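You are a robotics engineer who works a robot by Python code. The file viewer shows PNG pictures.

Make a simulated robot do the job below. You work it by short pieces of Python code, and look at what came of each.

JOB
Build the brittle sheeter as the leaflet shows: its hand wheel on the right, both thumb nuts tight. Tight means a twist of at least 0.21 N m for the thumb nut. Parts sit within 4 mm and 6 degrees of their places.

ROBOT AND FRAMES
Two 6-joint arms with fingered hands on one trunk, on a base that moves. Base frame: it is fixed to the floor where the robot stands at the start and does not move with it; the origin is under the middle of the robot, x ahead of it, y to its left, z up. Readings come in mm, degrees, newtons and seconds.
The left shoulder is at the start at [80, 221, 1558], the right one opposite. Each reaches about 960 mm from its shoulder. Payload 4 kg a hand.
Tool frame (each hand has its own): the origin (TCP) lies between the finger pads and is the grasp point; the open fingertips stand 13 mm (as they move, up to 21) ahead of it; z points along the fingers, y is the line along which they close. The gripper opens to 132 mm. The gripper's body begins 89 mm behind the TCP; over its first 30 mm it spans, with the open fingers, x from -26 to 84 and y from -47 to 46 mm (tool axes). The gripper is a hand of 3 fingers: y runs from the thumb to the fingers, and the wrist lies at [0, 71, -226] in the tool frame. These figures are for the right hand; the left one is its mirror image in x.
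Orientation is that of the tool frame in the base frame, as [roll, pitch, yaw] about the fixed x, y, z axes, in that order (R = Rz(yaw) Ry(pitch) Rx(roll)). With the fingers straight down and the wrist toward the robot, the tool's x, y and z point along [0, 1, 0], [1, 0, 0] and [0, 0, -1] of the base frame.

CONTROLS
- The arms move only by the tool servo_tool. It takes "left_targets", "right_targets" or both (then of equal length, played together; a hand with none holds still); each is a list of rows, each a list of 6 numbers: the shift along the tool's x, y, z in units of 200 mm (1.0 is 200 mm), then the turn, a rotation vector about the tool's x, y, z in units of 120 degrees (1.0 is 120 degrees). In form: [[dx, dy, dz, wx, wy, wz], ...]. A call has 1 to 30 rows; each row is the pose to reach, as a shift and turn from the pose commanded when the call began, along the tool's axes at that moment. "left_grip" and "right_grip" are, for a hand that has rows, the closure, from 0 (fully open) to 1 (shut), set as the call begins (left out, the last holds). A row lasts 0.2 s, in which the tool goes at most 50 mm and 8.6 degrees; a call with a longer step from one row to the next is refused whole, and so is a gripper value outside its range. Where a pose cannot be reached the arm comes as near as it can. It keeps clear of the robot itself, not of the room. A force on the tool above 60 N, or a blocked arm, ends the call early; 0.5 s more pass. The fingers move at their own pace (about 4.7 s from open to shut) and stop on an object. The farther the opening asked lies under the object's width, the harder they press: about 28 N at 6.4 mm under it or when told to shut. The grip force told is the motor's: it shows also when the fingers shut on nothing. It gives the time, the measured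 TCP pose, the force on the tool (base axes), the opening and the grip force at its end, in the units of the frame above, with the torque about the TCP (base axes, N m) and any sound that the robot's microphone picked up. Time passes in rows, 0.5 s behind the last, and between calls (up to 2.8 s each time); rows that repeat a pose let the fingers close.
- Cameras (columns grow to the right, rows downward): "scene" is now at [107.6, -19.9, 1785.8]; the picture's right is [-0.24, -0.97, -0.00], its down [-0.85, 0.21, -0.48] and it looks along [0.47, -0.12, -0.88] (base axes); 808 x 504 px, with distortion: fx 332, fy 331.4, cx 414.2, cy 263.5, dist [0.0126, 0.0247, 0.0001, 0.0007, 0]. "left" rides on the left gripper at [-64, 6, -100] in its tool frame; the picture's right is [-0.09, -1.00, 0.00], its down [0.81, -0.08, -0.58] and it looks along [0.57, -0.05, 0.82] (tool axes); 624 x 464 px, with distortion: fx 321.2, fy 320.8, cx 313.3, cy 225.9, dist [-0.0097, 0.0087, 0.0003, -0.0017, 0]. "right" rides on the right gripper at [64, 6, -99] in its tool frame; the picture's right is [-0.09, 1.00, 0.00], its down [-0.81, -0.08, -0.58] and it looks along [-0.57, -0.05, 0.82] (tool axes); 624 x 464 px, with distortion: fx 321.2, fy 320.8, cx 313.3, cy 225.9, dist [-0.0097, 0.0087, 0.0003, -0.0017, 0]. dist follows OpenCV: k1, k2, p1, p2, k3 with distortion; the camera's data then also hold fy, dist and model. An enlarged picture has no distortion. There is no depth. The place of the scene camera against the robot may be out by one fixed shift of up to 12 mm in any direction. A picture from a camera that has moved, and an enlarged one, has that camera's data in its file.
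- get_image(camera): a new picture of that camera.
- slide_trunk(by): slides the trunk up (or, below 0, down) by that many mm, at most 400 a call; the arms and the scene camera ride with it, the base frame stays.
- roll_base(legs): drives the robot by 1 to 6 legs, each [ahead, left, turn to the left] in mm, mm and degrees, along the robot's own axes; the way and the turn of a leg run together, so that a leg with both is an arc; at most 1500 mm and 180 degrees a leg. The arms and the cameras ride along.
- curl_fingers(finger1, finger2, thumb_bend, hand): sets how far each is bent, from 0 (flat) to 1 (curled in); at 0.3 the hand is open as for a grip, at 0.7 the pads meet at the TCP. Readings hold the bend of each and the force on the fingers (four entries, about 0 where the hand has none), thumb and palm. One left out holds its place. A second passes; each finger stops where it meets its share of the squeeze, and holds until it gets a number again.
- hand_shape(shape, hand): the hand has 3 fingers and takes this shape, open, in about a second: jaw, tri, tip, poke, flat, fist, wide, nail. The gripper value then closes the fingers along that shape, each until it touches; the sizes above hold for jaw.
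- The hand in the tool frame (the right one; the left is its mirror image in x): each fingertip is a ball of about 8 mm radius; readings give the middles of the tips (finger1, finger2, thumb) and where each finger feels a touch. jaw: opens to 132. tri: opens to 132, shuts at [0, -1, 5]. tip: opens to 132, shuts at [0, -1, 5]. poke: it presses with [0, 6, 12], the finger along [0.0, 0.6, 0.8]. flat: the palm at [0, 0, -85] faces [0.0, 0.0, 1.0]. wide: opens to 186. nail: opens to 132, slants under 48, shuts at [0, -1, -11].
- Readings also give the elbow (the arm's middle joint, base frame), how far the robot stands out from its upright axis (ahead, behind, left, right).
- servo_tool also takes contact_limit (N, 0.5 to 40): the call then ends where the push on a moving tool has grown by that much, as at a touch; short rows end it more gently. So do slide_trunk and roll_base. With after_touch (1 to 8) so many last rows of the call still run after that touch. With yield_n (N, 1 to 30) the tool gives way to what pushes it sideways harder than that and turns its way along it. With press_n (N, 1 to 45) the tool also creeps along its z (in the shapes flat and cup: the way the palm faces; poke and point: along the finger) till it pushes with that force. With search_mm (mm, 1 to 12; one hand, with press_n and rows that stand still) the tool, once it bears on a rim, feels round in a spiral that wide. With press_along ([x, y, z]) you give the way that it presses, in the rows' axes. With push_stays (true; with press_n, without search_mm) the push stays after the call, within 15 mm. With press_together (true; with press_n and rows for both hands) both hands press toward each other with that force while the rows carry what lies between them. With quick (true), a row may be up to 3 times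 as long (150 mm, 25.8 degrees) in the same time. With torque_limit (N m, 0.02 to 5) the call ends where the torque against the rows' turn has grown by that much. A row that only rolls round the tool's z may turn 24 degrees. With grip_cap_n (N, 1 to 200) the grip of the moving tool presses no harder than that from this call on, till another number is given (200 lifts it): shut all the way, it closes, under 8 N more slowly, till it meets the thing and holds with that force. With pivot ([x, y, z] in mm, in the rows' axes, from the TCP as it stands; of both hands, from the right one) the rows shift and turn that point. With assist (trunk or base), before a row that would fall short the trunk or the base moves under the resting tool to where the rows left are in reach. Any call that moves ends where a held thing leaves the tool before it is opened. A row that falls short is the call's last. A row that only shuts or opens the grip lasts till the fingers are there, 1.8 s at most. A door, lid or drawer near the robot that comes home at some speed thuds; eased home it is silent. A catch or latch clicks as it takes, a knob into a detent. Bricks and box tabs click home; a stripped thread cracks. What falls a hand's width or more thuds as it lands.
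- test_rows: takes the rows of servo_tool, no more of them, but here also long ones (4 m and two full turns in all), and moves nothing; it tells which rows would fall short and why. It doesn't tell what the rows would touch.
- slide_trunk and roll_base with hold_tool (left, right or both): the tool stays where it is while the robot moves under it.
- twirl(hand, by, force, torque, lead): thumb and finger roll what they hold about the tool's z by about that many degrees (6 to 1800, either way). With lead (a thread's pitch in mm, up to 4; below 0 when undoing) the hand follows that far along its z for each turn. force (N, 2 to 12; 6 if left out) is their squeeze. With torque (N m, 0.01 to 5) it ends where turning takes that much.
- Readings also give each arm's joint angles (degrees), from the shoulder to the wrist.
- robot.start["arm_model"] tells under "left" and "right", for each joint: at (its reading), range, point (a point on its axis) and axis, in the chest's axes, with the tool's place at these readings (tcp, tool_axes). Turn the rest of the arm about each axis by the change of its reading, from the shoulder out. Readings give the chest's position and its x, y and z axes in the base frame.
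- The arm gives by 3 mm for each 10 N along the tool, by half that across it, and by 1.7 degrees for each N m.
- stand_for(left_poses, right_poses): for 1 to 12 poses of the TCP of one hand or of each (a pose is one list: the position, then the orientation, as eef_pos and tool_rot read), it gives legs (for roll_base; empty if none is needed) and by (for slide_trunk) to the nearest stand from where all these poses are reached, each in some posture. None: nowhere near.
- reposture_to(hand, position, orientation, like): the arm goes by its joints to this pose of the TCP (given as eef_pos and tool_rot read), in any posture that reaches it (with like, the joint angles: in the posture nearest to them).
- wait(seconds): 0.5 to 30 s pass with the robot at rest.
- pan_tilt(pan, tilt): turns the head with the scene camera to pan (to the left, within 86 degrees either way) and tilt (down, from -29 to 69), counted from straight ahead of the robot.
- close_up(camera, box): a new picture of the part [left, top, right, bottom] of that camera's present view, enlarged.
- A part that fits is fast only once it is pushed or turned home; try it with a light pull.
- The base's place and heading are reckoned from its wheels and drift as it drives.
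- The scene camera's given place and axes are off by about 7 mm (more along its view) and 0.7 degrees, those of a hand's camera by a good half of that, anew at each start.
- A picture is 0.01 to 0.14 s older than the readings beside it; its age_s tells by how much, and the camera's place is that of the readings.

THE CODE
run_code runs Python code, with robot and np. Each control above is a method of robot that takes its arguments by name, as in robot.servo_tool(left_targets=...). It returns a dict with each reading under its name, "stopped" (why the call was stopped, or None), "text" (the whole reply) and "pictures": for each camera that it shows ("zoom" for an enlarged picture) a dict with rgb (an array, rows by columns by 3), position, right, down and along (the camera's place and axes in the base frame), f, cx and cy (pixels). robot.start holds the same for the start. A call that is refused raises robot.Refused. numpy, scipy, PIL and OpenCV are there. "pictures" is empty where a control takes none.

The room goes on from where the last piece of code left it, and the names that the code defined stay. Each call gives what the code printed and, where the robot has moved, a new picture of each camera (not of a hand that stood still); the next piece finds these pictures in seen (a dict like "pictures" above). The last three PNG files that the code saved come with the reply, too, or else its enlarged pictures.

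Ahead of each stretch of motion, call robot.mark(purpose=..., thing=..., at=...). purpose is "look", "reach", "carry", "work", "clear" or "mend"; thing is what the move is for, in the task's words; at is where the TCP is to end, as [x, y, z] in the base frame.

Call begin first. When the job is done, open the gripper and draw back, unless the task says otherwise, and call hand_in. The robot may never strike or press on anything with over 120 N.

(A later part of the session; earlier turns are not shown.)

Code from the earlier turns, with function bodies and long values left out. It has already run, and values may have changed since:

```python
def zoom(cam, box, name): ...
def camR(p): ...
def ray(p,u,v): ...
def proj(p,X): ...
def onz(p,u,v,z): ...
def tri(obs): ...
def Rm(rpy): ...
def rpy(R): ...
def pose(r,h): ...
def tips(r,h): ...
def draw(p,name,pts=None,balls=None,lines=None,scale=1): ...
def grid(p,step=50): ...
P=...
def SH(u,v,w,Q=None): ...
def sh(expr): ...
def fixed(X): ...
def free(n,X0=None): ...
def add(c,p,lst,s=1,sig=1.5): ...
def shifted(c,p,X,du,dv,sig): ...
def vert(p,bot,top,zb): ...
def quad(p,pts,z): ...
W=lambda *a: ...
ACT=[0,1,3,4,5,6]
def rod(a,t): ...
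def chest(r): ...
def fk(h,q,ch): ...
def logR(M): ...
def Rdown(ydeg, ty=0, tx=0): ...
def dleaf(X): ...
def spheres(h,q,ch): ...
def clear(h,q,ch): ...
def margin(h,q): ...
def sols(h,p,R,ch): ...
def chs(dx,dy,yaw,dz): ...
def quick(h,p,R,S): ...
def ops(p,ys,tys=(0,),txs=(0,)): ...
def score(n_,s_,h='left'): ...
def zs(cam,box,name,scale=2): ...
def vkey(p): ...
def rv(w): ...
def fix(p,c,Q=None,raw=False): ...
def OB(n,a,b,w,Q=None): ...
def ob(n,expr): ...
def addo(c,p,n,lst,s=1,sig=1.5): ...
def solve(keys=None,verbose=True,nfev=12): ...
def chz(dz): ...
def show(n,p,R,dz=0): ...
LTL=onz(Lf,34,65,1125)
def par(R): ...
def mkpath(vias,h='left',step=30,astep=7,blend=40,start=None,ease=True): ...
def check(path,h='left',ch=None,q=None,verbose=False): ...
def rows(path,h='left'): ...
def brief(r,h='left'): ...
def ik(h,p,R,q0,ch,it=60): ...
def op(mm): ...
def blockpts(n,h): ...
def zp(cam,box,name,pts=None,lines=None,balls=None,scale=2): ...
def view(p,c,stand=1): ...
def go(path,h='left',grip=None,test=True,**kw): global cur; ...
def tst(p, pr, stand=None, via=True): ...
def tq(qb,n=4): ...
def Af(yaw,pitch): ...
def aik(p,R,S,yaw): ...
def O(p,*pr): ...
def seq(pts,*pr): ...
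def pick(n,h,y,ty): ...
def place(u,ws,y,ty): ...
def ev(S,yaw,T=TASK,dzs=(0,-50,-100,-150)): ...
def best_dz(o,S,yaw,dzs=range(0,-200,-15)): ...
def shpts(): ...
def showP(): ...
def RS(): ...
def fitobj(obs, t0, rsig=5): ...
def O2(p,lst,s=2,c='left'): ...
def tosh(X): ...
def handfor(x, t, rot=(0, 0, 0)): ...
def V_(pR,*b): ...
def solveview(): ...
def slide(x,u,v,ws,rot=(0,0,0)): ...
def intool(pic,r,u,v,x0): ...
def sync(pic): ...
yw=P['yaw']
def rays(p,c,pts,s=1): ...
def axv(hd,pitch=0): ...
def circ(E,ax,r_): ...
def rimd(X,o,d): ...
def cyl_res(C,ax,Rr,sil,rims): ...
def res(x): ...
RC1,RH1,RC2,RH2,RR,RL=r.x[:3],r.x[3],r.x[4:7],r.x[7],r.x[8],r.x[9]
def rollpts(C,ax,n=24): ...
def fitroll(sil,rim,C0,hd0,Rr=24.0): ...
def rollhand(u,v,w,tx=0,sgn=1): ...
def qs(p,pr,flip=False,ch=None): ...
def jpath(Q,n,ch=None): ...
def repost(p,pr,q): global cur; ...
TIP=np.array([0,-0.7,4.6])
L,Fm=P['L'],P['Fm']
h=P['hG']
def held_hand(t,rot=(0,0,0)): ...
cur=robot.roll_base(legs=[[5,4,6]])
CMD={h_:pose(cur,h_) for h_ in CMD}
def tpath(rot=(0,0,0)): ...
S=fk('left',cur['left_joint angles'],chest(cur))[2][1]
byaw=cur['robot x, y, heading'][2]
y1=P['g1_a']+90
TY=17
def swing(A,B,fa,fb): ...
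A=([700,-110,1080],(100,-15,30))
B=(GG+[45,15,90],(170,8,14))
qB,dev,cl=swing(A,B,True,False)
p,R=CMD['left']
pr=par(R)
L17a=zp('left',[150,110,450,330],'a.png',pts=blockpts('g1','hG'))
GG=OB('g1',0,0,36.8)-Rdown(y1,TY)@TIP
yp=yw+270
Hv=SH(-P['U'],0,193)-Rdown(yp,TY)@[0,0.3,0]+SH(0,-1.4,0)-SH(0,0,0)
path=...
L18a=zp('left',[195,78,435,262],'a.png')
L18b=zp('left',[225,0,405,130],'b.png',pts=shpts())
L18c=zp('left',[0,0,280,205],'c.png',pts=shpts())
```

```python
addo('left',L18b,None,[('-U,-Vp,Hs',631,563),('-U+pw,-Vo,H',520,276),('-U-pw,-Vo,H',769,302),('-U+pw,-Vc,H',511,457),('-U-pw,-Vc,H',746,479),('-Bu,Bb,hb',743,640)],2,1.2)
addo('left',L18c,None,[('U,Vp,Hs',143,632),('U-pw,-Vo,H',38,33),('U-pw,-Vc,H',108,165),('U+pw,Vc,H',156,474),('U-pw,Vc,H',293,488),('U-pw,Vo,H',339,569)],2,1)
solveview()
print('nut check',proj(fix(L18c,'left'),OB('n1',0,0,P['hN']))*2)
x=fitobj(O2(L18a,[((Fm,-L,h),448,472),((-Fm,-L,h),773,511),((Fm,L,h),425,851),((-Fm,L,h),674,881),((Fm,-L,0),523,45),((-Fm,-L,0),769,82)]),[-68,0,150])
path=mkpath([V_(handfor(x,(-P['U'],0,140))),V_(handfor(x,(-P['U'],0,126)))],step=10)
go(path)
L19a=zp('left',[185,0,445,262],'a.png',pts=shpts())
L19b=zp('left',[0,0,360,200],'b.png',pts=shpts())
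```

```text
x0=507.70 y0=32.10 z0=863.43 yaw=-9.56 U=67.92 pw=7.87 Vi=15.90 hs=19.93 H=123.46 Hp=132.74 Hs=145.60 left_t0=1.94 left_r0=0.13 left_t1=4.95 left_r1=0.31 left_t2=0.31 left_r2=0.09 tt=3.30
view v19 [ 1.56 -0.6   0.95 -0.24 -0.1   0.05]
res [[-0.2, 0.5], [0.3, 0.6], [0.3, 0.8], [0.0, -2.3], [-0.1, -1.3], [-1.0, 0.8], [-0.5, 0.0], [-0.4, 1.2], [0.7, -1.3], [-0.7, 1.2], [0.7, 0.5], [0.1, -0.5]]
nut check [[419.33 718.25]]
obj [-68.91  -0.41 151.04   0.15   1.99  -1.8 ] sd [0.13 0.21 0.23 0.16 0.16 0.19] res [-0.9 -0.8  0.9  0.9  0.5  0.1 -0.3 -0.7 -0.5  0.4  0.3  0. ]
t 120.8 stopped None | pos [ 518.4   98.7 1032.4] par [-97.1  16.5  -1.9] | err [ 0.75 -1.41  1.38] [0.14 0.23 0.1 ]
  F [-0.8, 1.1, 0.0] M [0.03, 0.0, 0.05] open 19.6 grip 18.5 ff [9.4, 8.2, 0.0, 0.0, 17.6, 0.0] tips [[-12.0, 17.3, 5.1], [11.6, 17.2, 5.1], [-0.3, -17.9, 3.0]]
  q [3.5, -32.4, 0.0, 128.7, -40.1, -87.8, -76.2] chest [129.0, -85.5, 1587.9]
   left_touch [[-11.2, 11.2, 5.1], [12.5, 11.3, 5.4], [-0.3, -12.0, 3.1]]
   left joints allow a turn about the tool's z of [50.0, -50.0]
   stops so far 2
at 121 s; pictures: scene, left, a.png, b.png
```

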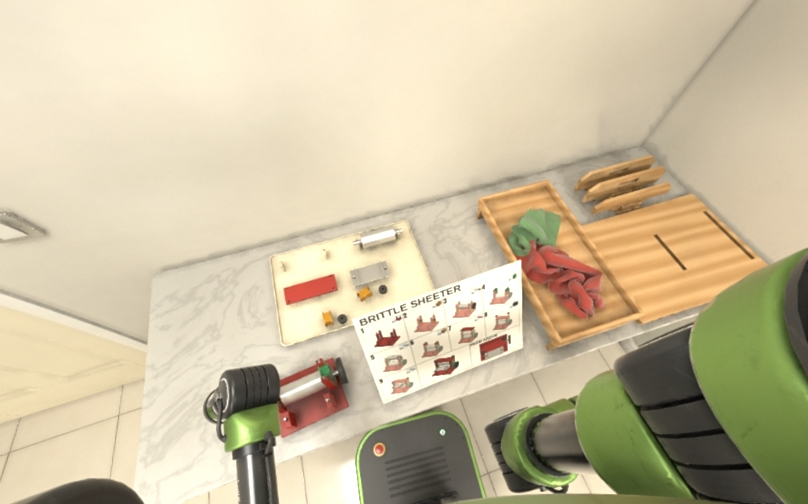

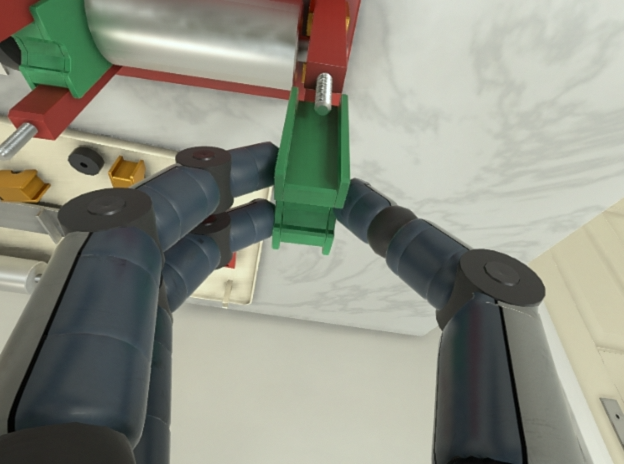

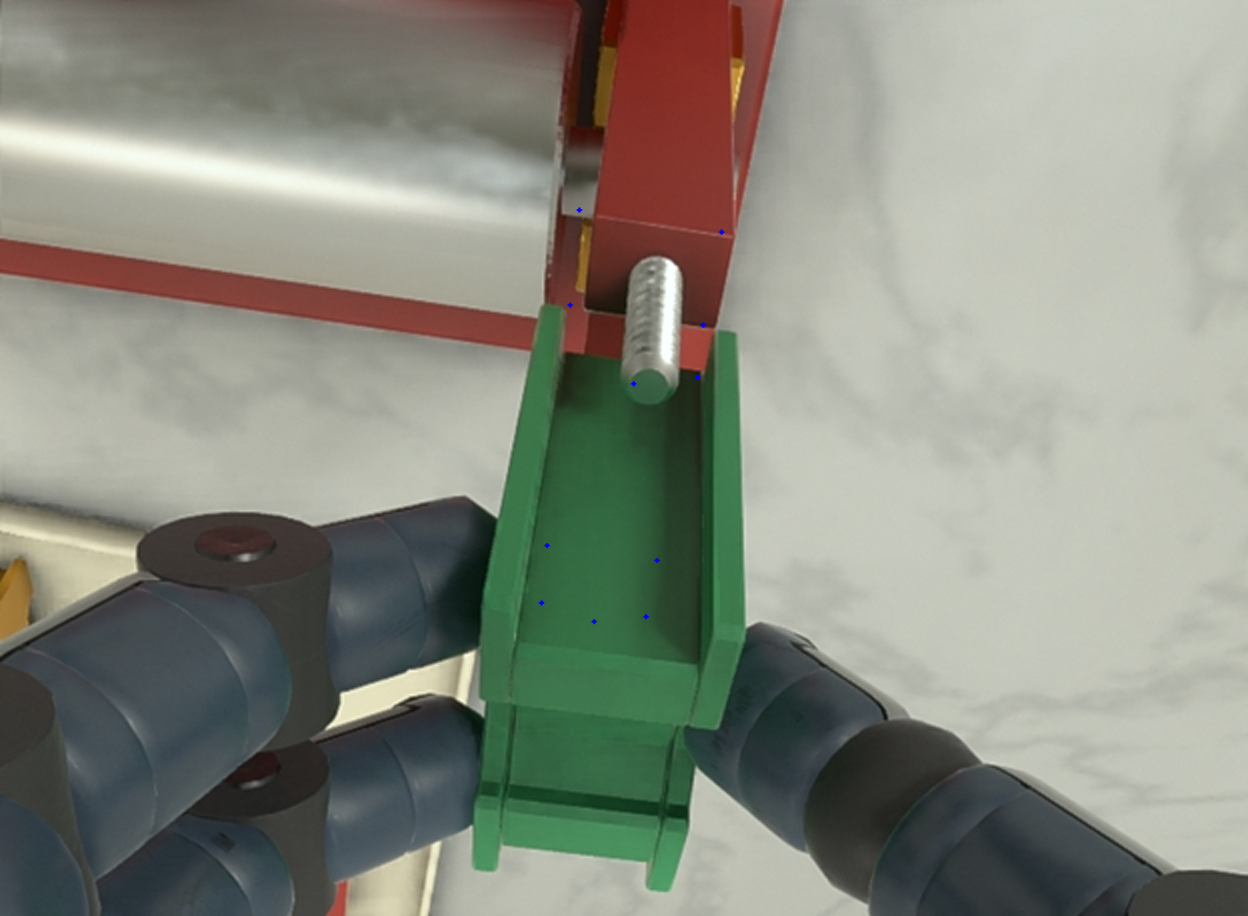

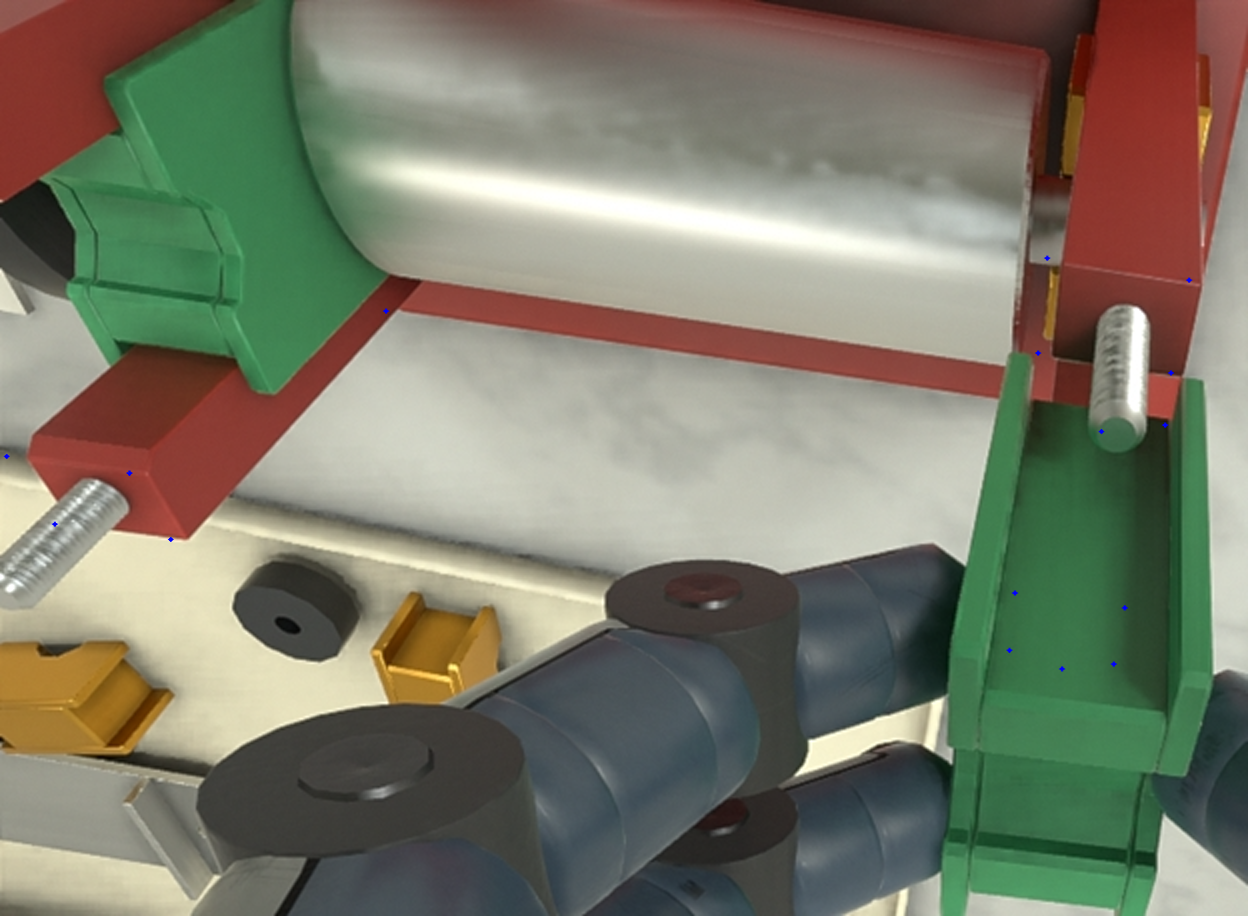

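```python
addo('left',L19a,None,[('-U,-Vp,Hs',649,386),('-U+pw,-Vo,H',594,215),('-U-pw,-Vo,H',734,237),('-U+pw,-Vc,H',584,308),('-U-pw,-Vc,H',716,328)],2,1)
addo('left',L19b,None,[('U+pw,Vc,H',27,456),('U-pw,Vc,H',146,472),('U-pw,Vo,H',187,538)],2,1)
addo('left',L19b,'n1',[('0,0,hN',288,625)],2,1.5)
solveview()
x=fitobj(O2(L19a,[((Fm,-L,h),501,605),((-Fm,-L,h),729,633),((Fm,L,h),485,870),((-Fm,L,h),659,891),((Fm,-L,0),552,306),((-Fm,-L,0),726,331)]),[-68,0,126])
```

```text
x0=507.70 y0=32.10 z0=863.43 yaw=-9.56 U=67.92 pw=7.87 Vi=15.90 hs=19.93 H=123.46 Hp=132.74 Hs=145.60 left_t0=1.94 left_r0=0.13 left_t1=4.95 left_r1=0.31 left_t2=0.31 left_r2=0.09 tt=3.30
view v20 [-0.86 -1.42  0.8  -0.08 -0.    0.09]
res [[-0.3, 0.3], [-0.0, -0.5], [0.4, -0.4], [-0.1, 0.0], [-0.2, 0.0], [-0.8, -0.0], [0.6, 0.3], [0.1, 0.3], [0.5, 0.6]]
obj [-66.68   1.39 126.55  -0.17  -0.2    0.24] sd [0.19 0.29 0.33 0.23 0.23 0.27] res [-0.5 -0.4  0.5  0.4  0.2  0.2 -0.1 -0.5  0.1  0.  -0.1  0.1]
at 121 s; pictures: none, as the robot has not moved
```

```python
go(slide(x,-P['U'],0,[126,124.6]))
L20a=zp('left',[255,35,385,130],'a.png')
```

```text
t 121.7 stopped None | pos [ 516.5  101.6 1030. ] par [-97.8  16.8  -1.5] | err [-0.07  0.58  0.52] [ 0.27  0.02 -0.28]
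  F [0.7, 0.1, -1.0] M [-0.02, -0.01, 0.0] open 19.6 grip 18.4 ff [9.3, 8.2, 0.0, 0.0, 17.7, 0.0] tips [[-12.0, 17.3, 5.1], [11.6, 17.2, 5.1], [-0.3, -17.9, 3.0]]
  q [3.5, -33.1, 0.0, 128.6, -40.6, -86.8, -76.1] chest [128.8, -85.4, 1587.9]
   left_touch [[-11.0, 11.2, 4.6], [12.4, 11.9, 5.0], [0.2, -12.5, 2.6]]
   left joints allow a turn about the tool's z of [50.0, -50.0]
   stops so far 2
at 122 s; pictures: scene, a.png
```

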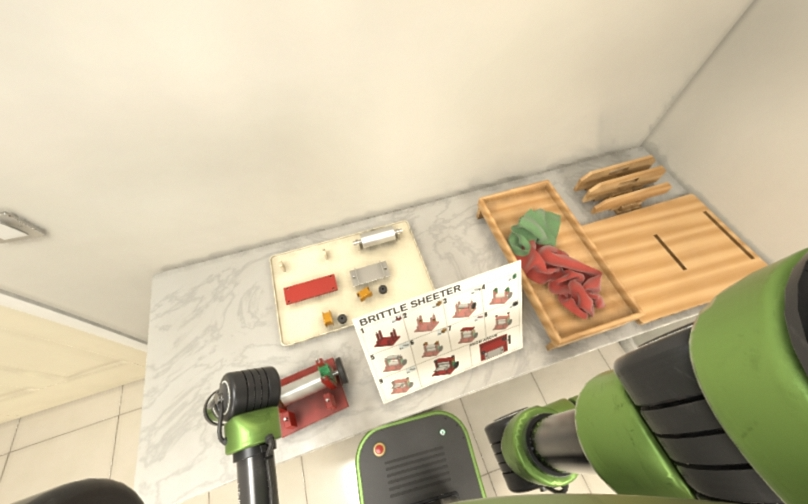

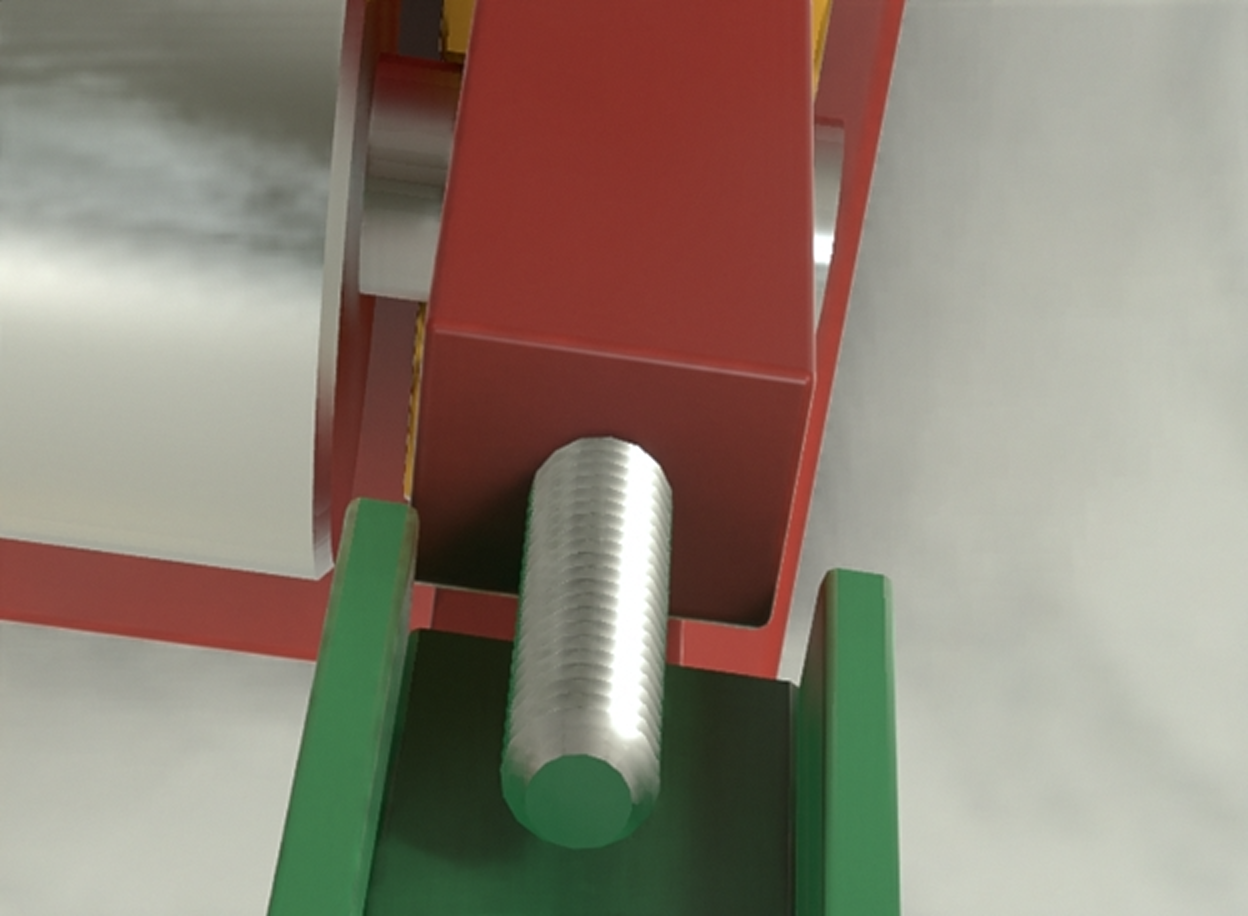

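```python
x=np.array([-P['U']-1.0,0,124.8,0,0,0])
go(slide(x,-P['U'],0,[124.6,124.4]))
L20a=zp('left',[255,35,385,130],'a.png')
```

```text
t 122.5 stopped None | pos [ 518.4  100.7 1029.5] par [-97.7  16.7  -1.5] | err [2.02 0.49 0.27] [ 0.2   0.11 -0.09]
  F [-0.1, 0.0, -0.6] M [0.03, 0.03, 0.01] open 19.6 grip 18.0 ff [9.5, 8.1, 0.1, 0.1, 17.7, 0.0] tips [[-11.7, 16.0, 5.4], [11.6, 17.2, 5.1], [-0.3, -17.9, 3.0]]
  q [3.2, -33.0, 0.0, 128.3, -40.6, -86.9, -75.7] chest [128.9, -85.5, 1587.9]
   left_touch [[-10.6, 11.3, 5.3], [12.5, 12.0, 4.3], [0.7, -12.1, 3.1]]
   left joints allow a turn about the tool's z of [50.0, -50.0]
   stops so far 2
at 122 s; pictures: scene, a.png
```

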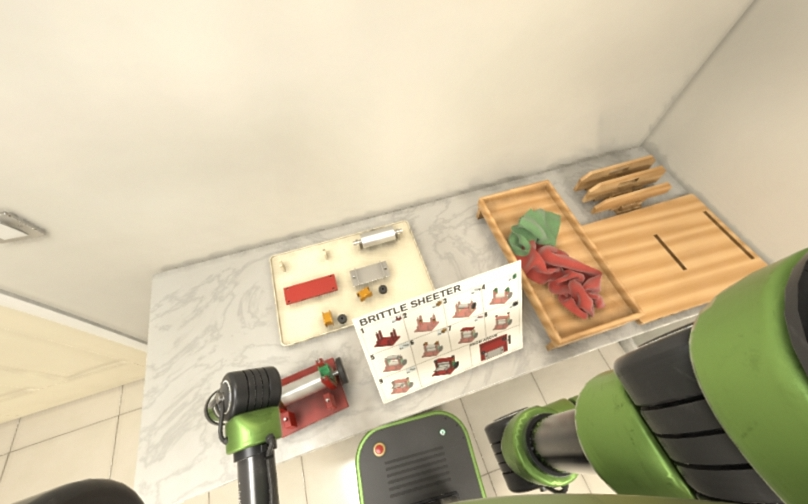

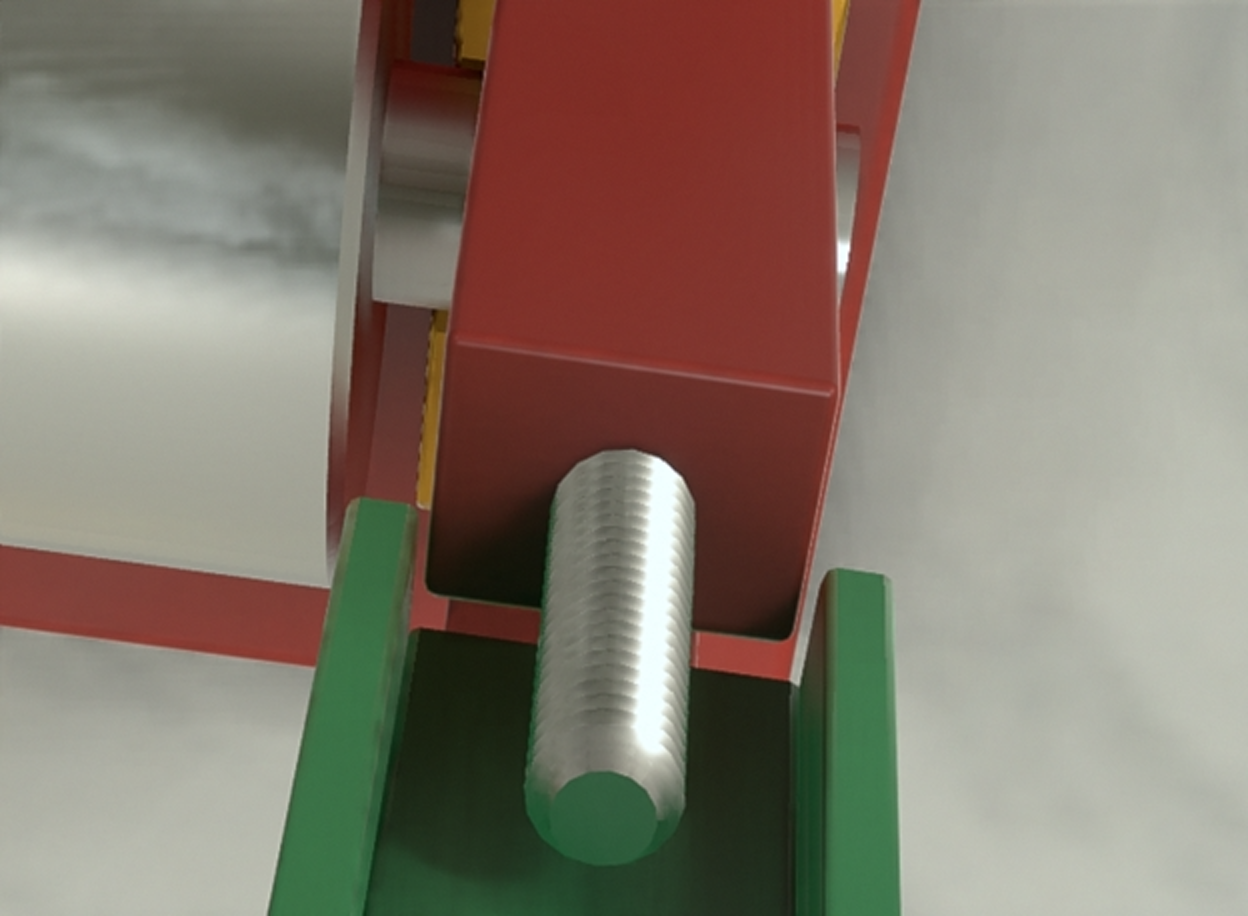

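```python
x=np.array([-P['U'],0,124.5,0,0,0])
go(slide(x,-P['U'],0,[123,121,118.5,116,112,107,102,97,92,87,82,77,72,67,62,57,53,50,48,46.5,45.2]),contact_limit=5)
L21a=zp('left',[0,0,440,325],'a.png',pts=shpts())
```

```text
t 127.5 stopped stopped in row 21 (left hand): the force on the tool changed by as much as was asked; the commanded pose now lies on the row's line, as far along as the tool got | pos [517.5  99.2 952.4] par [-97.7  16.7  -1.5] | err [ 0.51 -1.16  2.39] [ 0.14  0.08 -0.07]
  F [0.7, 0.1, 2.0] M [0.01, 0.0, -0.03] open 19.7 grip 17.5 ff [9.3, 8.4, 0.0, 0.1, 18.3, 0.0] tips [[-11.7, 16.0, 5.4], [11.6, 17.2, 5.1], [0.3, -17.5, 3.7]]
  q [3.2, -31.4, 0.0, 114.8, -41.7, -77.9, -67.7] chest [128.9, -85.3, 1587.8]
   left_touch [[-11.0, 10.6, 4.6], [12.6, 12.6, 4.7], [-0.1, -12.3, 3.9]]
   left joints allow a turn about the tool's z of [50.0, -170.0]
   stops so far 2
   stopped in row 21 (left hand) the force on the tool changed by as much as was asked; the commanded pose now lies on the row's line, as far along as the tool got
at 127 s; pictures: scene, left, a.png
```

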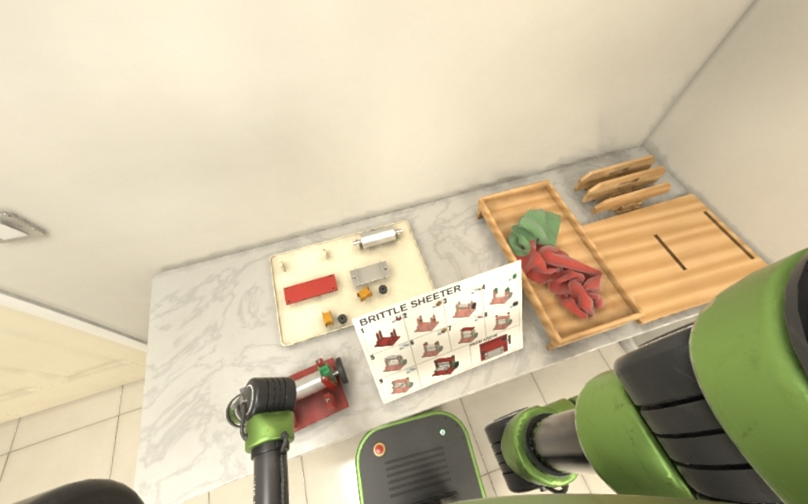

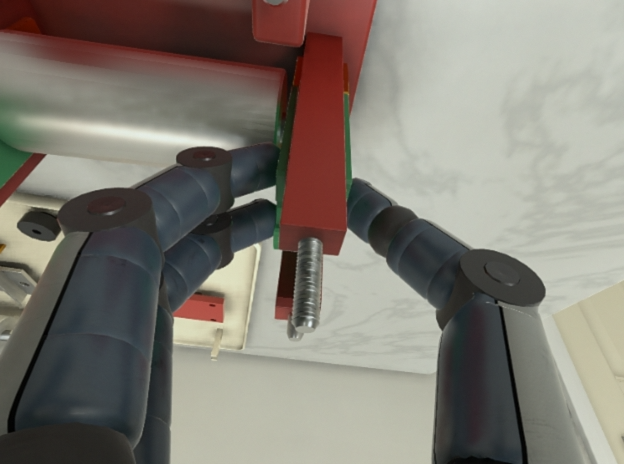

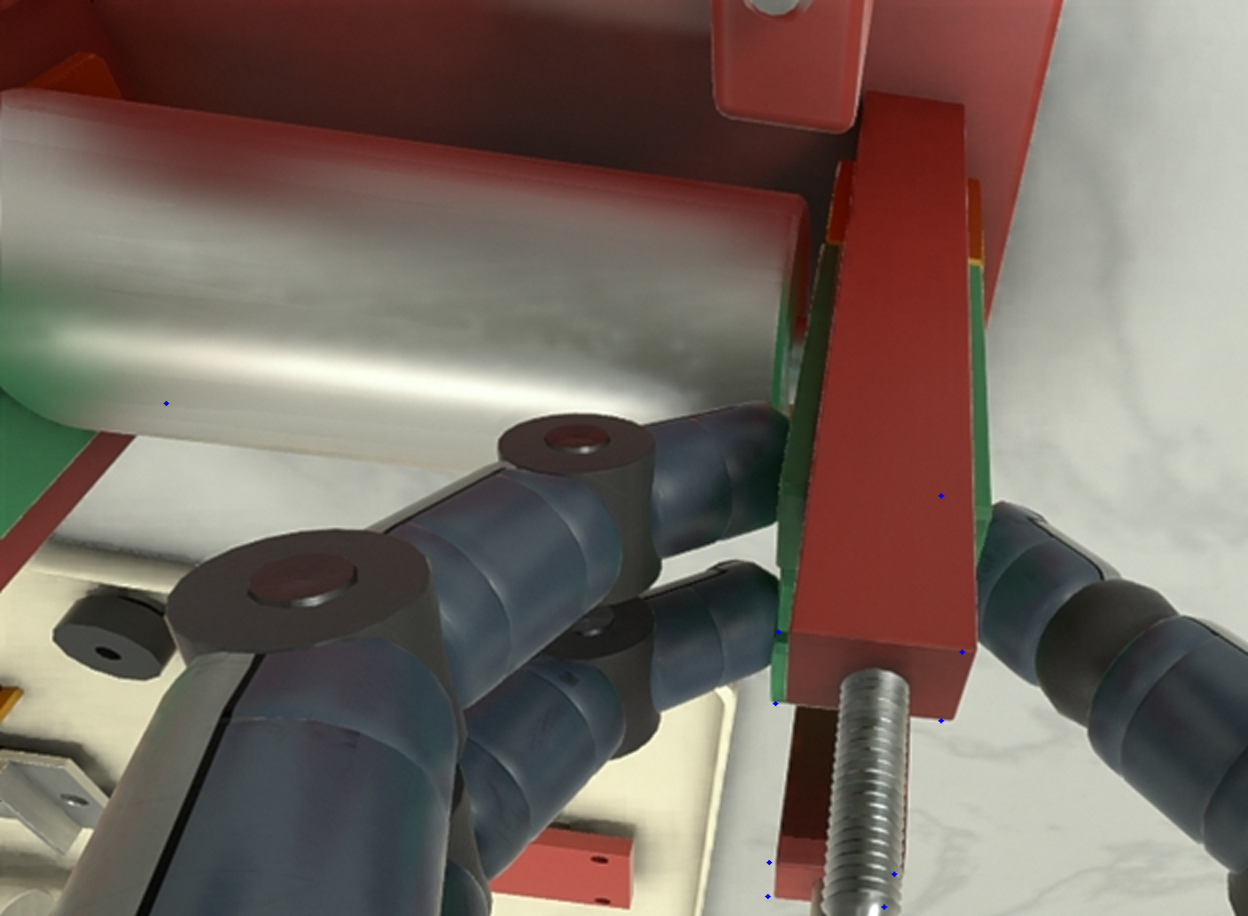

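```python
robot.mark(purpose='clear',thing='second green middle block',at=SH(-68,0,175).round(0).tolist())
go([CMD['left']]*2,grip=op(33))
yr=RH2-90
for tx in (0,6,12):
  for ty in (0,):
    R_=Rdown(yr,ty,tx); GR=RC2+6*axv(RH2)-R_@[0,-0.7,-1]
    print(tx,ty,[(dz,(lambda a: None if a is None else (a[0][ACT].round(0).tolist(),round(a[1])))(aik(GR,R_,S+[0,0,dz],byaw))) for dz in (-90,-110,-130,-150)])
for u in (0,4,8): print(u,[aik(SH(u,0,w),Rdown(yw+180),S,byaw)[0][ACT].round(1).tolist() for w in (98,180)])
for o in (0,4,8): print('plate',o,aik(OB('pl',-o,0,18),Rdown(P['pl_a']+90),S,byaw)[0][ACT].round(1))
```

```text
t 128.9 stopped None | pos [516.4  99.1 953. ] par [-97.8  16.8  -1.5] | err [-1.1 -0.1  0.6] [-0.01 -0.1  -0.1 ]
  F [0.4, -0.2, -0.8] M [-0.03, -0.02, -0.01] open 33.1 grip 0.1 ff [0.0, 0.1, 0.0, 0.1, 0.0, 0.0] tips [[-11.7, 25.2, 5.2], [12.1, 24.2, 5.2], [0.0, -25.5, 4.1]]
  q [3.2, -31.6, 0.0, 114.8, -41.7, -77.8, -67.7] chest [128.9, -85.5, 1587.9]
   left_mean force [0.39, 0.23, 0.83]
   right_mean force [0.26, 0.2, -0.23]
   left joints allow a turn about the tool's z of [50.0, -170.0]
   stops so far 2
0 0 [(-90, None), (-110, None), (-130, None), (-150, ([-24.0, 53.0, 25.0, -26.0, -44.0, -137.0], 38))]
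6 0 [(-90, None), (-110, None), (-130, ([-25.0, 47.0, 31.0, -33.0, -41.0, -132.0], 21)), (-150, ([-25.0, 45.0, 38.0, -30.0, -46.0, -136.0], -4))]
12 0 [(-90, None), (-110, ([-26.0, 44.0, 32.0, -44.0, -36.0, -122.0], 16)), (-130, ([-26.0, 41.0, 40.0, -39.0, -40.0, -128.0], -9)), (-150, ([-26.0, 40.0, 46.0, -36.0, -44.0, -132.0], -30))]
0 [[2.1, -32.4, 118.2, -7.8, -46.4, -167.9], [2.1, -33.3, 132.4, -6.5, -59.6, -169.9]]
4 [[0.7, -32.3, 118.2, -8.9, -46.7, -166.1], [0.7, -33.2, 132.4, -7.5, -59.8, -168.4]]
8 [[-0.6, -32.2, 118.1, -10.1, -46.9, -164.3], [-0.6, -33.1, 132.3, -8.5, -60.0, -166.9]]
plate 0 [  -2.5   16.8   57.6   -8.6  -35.  -167.1]
plate 4 [  -3.    16.9   57.4   -9.1  -35.  -166.3]
plate 8 [  -3.5   17.    57.3   -9.6  -35.  -165.5]
at 129 s; pictures: scene, left
```

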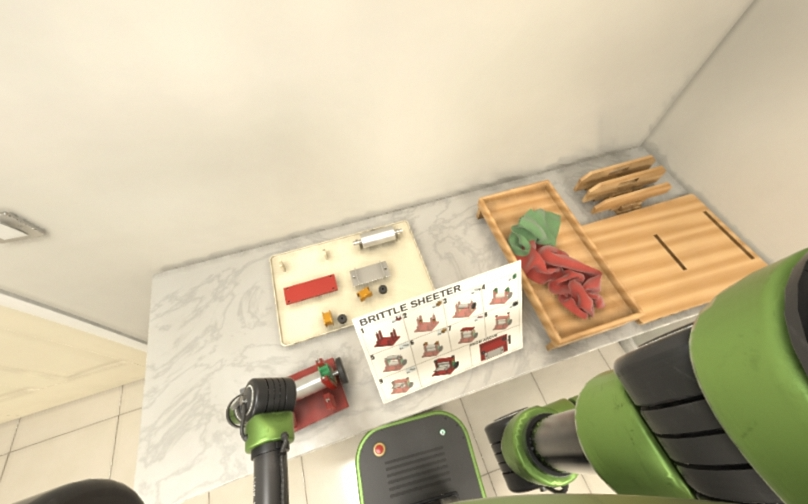

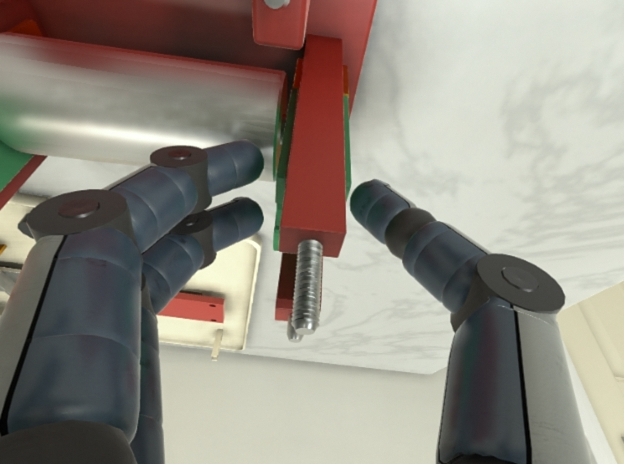

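```python
TX=12; R_=Rdown(yr,0,TX); GR=RC2+3*axv(RH2)-R_@[0,-0.7,-2]
for dz in (-85,-90,-95,-100):
    q,e=ik('left',GR,R_,[-26,44,0,32,-44,-36,-122],(chest(cur)[0]+[0,0,dz],chest(cur)[1])); print(dz,q,e,clear('left',q,(chest(cur)[0]+[0,0,dz],chest(cur)[1])))
DZ=92
p,R=CMD['left']; pr=par(R)
path=mkpath([(p+[0,0,92],pr,22),([650,10,1060],(-135,8,3),80),(GR+[-15,40,DZ+25],(yr+6,0,TX),40),(GR+[0,0,DZ],(yr,0,TX))],step=36); q=check(path)
robot.mark(purpose='reach',thing='top roller',at=GR.round(0).tolist())
go(path,grip=op(74))
chh=(chest(cur)[0]+[0,0,-DZ],chest(cur)[1]); print('after slide clear',clear('left',cur['left_joint angles'],chh),'elbow',np.array(cur['left_elbow'])-[0,0,DZ],LTL)
L22a=zp('left',[150,0,450,260],'a.png',pts=rollpts(RC2,axv(RH2)))
```

```text
-85 [ -25.98   50.93    0.     12.09  -59.23  -27.79 -103.78] 2.562972490801304 61.08021231971939
-90 [ -26.03   51.35    0.     12.09  -58.24  -28.35 -104.89] 0.29252475036720543 60.785190635053006
-95 [ -26.04   47.21    0.     21.48  -50.76  -31.44 -113.52] 0.0612628290519044 40.70676651421016
-100 [ -26.04   45.53    0.     25.71  -47.7   -33.11 -117.14] 0.05640742273225381 30.102306404632174
rows 21 ik_err 0.1 leaflet 62 limit 15.6 maxdq 16
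t 134.1 stopped None | pos [ 813.6 -371.1  996.5] par [165.    0.3  12.3] | err [4.5  0.26 2.54] [-0.37 -0.21  0.31]
  F [0.2, 0.3, -0.3] M [0.04, -0.05, 0.01] open 73.5 grip 0.1 ff [0.1, 0.0, 0.1, 0.0, 0.1, 0.0] tips [[-11.6, 45.2, 5.7], [11.7, 45.5, 5.6], [-0.7, -46.7, 3.8]]
  q [-25.7, 45.0, 0.0, 26.2, -48.3, -32.5, -116.4] chest [130.0, -88.3, 1587.4]
   left joints allow a turn about the tool's z of [20.0, -10.0]
   stops so far 2
after slide clear 34.02412553673247 elbow [ 480.7 -115.7 1257.9] [ 512.63 -153.55 1125.  ]
at 134 s; pictures: scene, left, a.png
```

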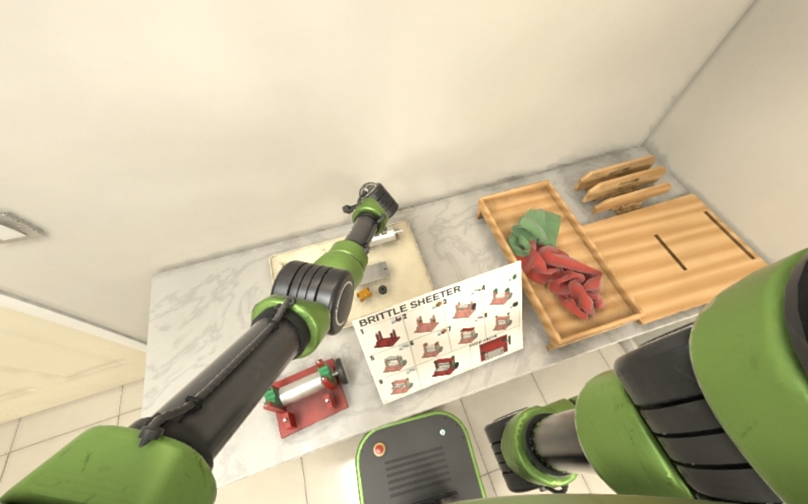

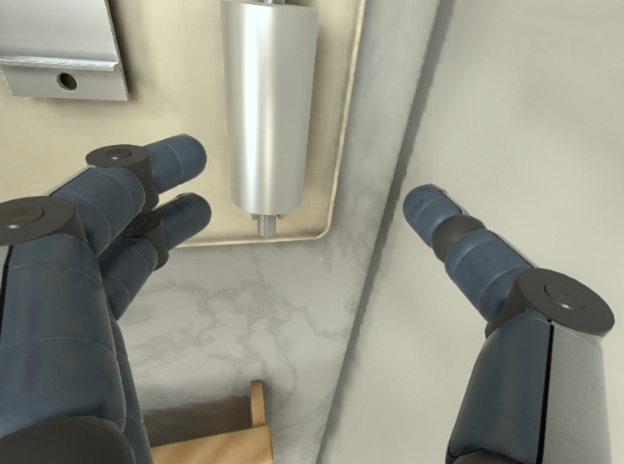

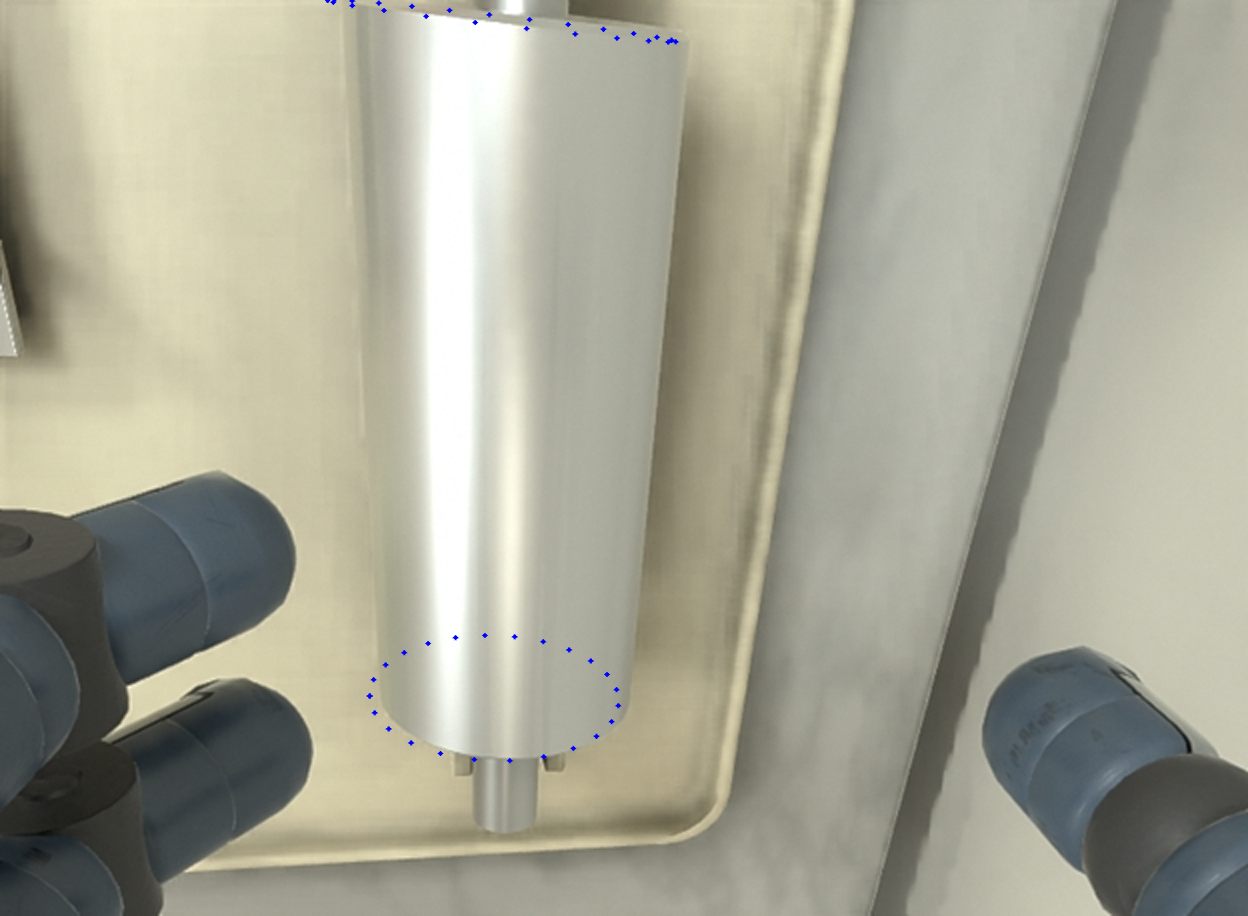

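```python
def trunk(by):
    global cur
    cur=robot.slide_trunk(by=by)
    for h_ in CMD: CMD[h_]=pose(cur,h_)
    brief(cur); print(cur['trunk travel left (down, up)'])
trunk(-93)
assert not cur['stopped'] and max(cur['left_finger forces'])<1
go([CMD['left']]*5,grip=1,grip_cap_n=200,test=False)
assert 38<cur['left_opening']<48
robot.mark(purpose='carry',thing='top roller',at=SH(3,0,96).round(0).tolist())
trunk(cur['trunk travel left (down, up)'][1])
L23a=zp('left',[180,240,420,425],'a.png')
L23b=zp('left',[150,0,500,260],'b.png')
```

```text
t 135.9 stopped None | pos [ 812.8 -371.1  905.4] par [165.    0.3  12.3] | err [0. 0. 0.] [0. 0. 0.]
  F [0.1, 0.5, -0.2] M [-0.02, 0.0, 0.0] open 73.5 grip 0.0 ff [0.0, 0.1, 0.1, 0.0, 0.1, 0.1] tips [[-11.6, 45.2, 5.7], [11.7, 45.5, 5.6], [-0.7, -46.7, 3.8]]
  q [-25.7, 44.9, 0.0, 26.4, -48.2, -32.7, -116.4] chest [129.4, -86.4, 1495.1]
   stops so far 2
[-747.0, 93.0]
t 138.4 stopped None | pos [ 813.6 -370.9  903.9] par [165.    0.3  12.3] | err [ 0.8  0.2 -1.5] [0. 0. 0.]
  F [2.0, -1.7, 1.2] M [0.04, 0.03, 0.0] open 43.7 grip 27.7 ff [13.4, 13.3, 0.0, 0.1, 28.1, 0.0] tips [[-11.7, 31.9, 4.6], [12.1, 32.1, 5.1], [-0.2, -25.0, 2.6]]
  q [-25.7, 45.0, 0.0, 26.1, -48.5, -32.4, -116.1] chest [129.9, -88.1, 1495.3]
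   left_mean force [0.59, -0.68, -0.07]
   left_touch [[-11.2, 27.3, 4.0], [11.9, 26.4, 4.1], [-0.3, -19.7, 1.9]]
   right_mean force [-0.14, 0.12, -0.14]
   left joints allow a turn about the tool's z of [20.0, -10.0]
   stops so far 2
t 140.2 stopped None | pos [ 813.1 -371.6  996.9] par [165.    0.3  12.3] | err [0. 0. 0.] [0. 0. 0.]
  F [-0.1, -0.6, -5.7] M [-0.03, -0.01, 0.0] open 43.7 grip 28.2 ff [14.2, 13.9, 0.1, 0.1, 26.5, 0.1] tips [[-11.7, 31.9, 4.6], [12.2, 32.6, 5.4], [-0.2, -25.0, 2.6]]
  q [-25.7, 44.5, 0.0, 27.0, -48.0, -32.7, -116.7] chest [131.5, -87.6, 1588.5]
   left_touch [[-11.1, 28.5, 4.2], [11.3, 27.9, 4.4], [-0.1, -18.2, 2.3]]
   stops so far 2
[-840.0, 0.0]
at 140 s; pictures: scene, left, a.png, b.png
```

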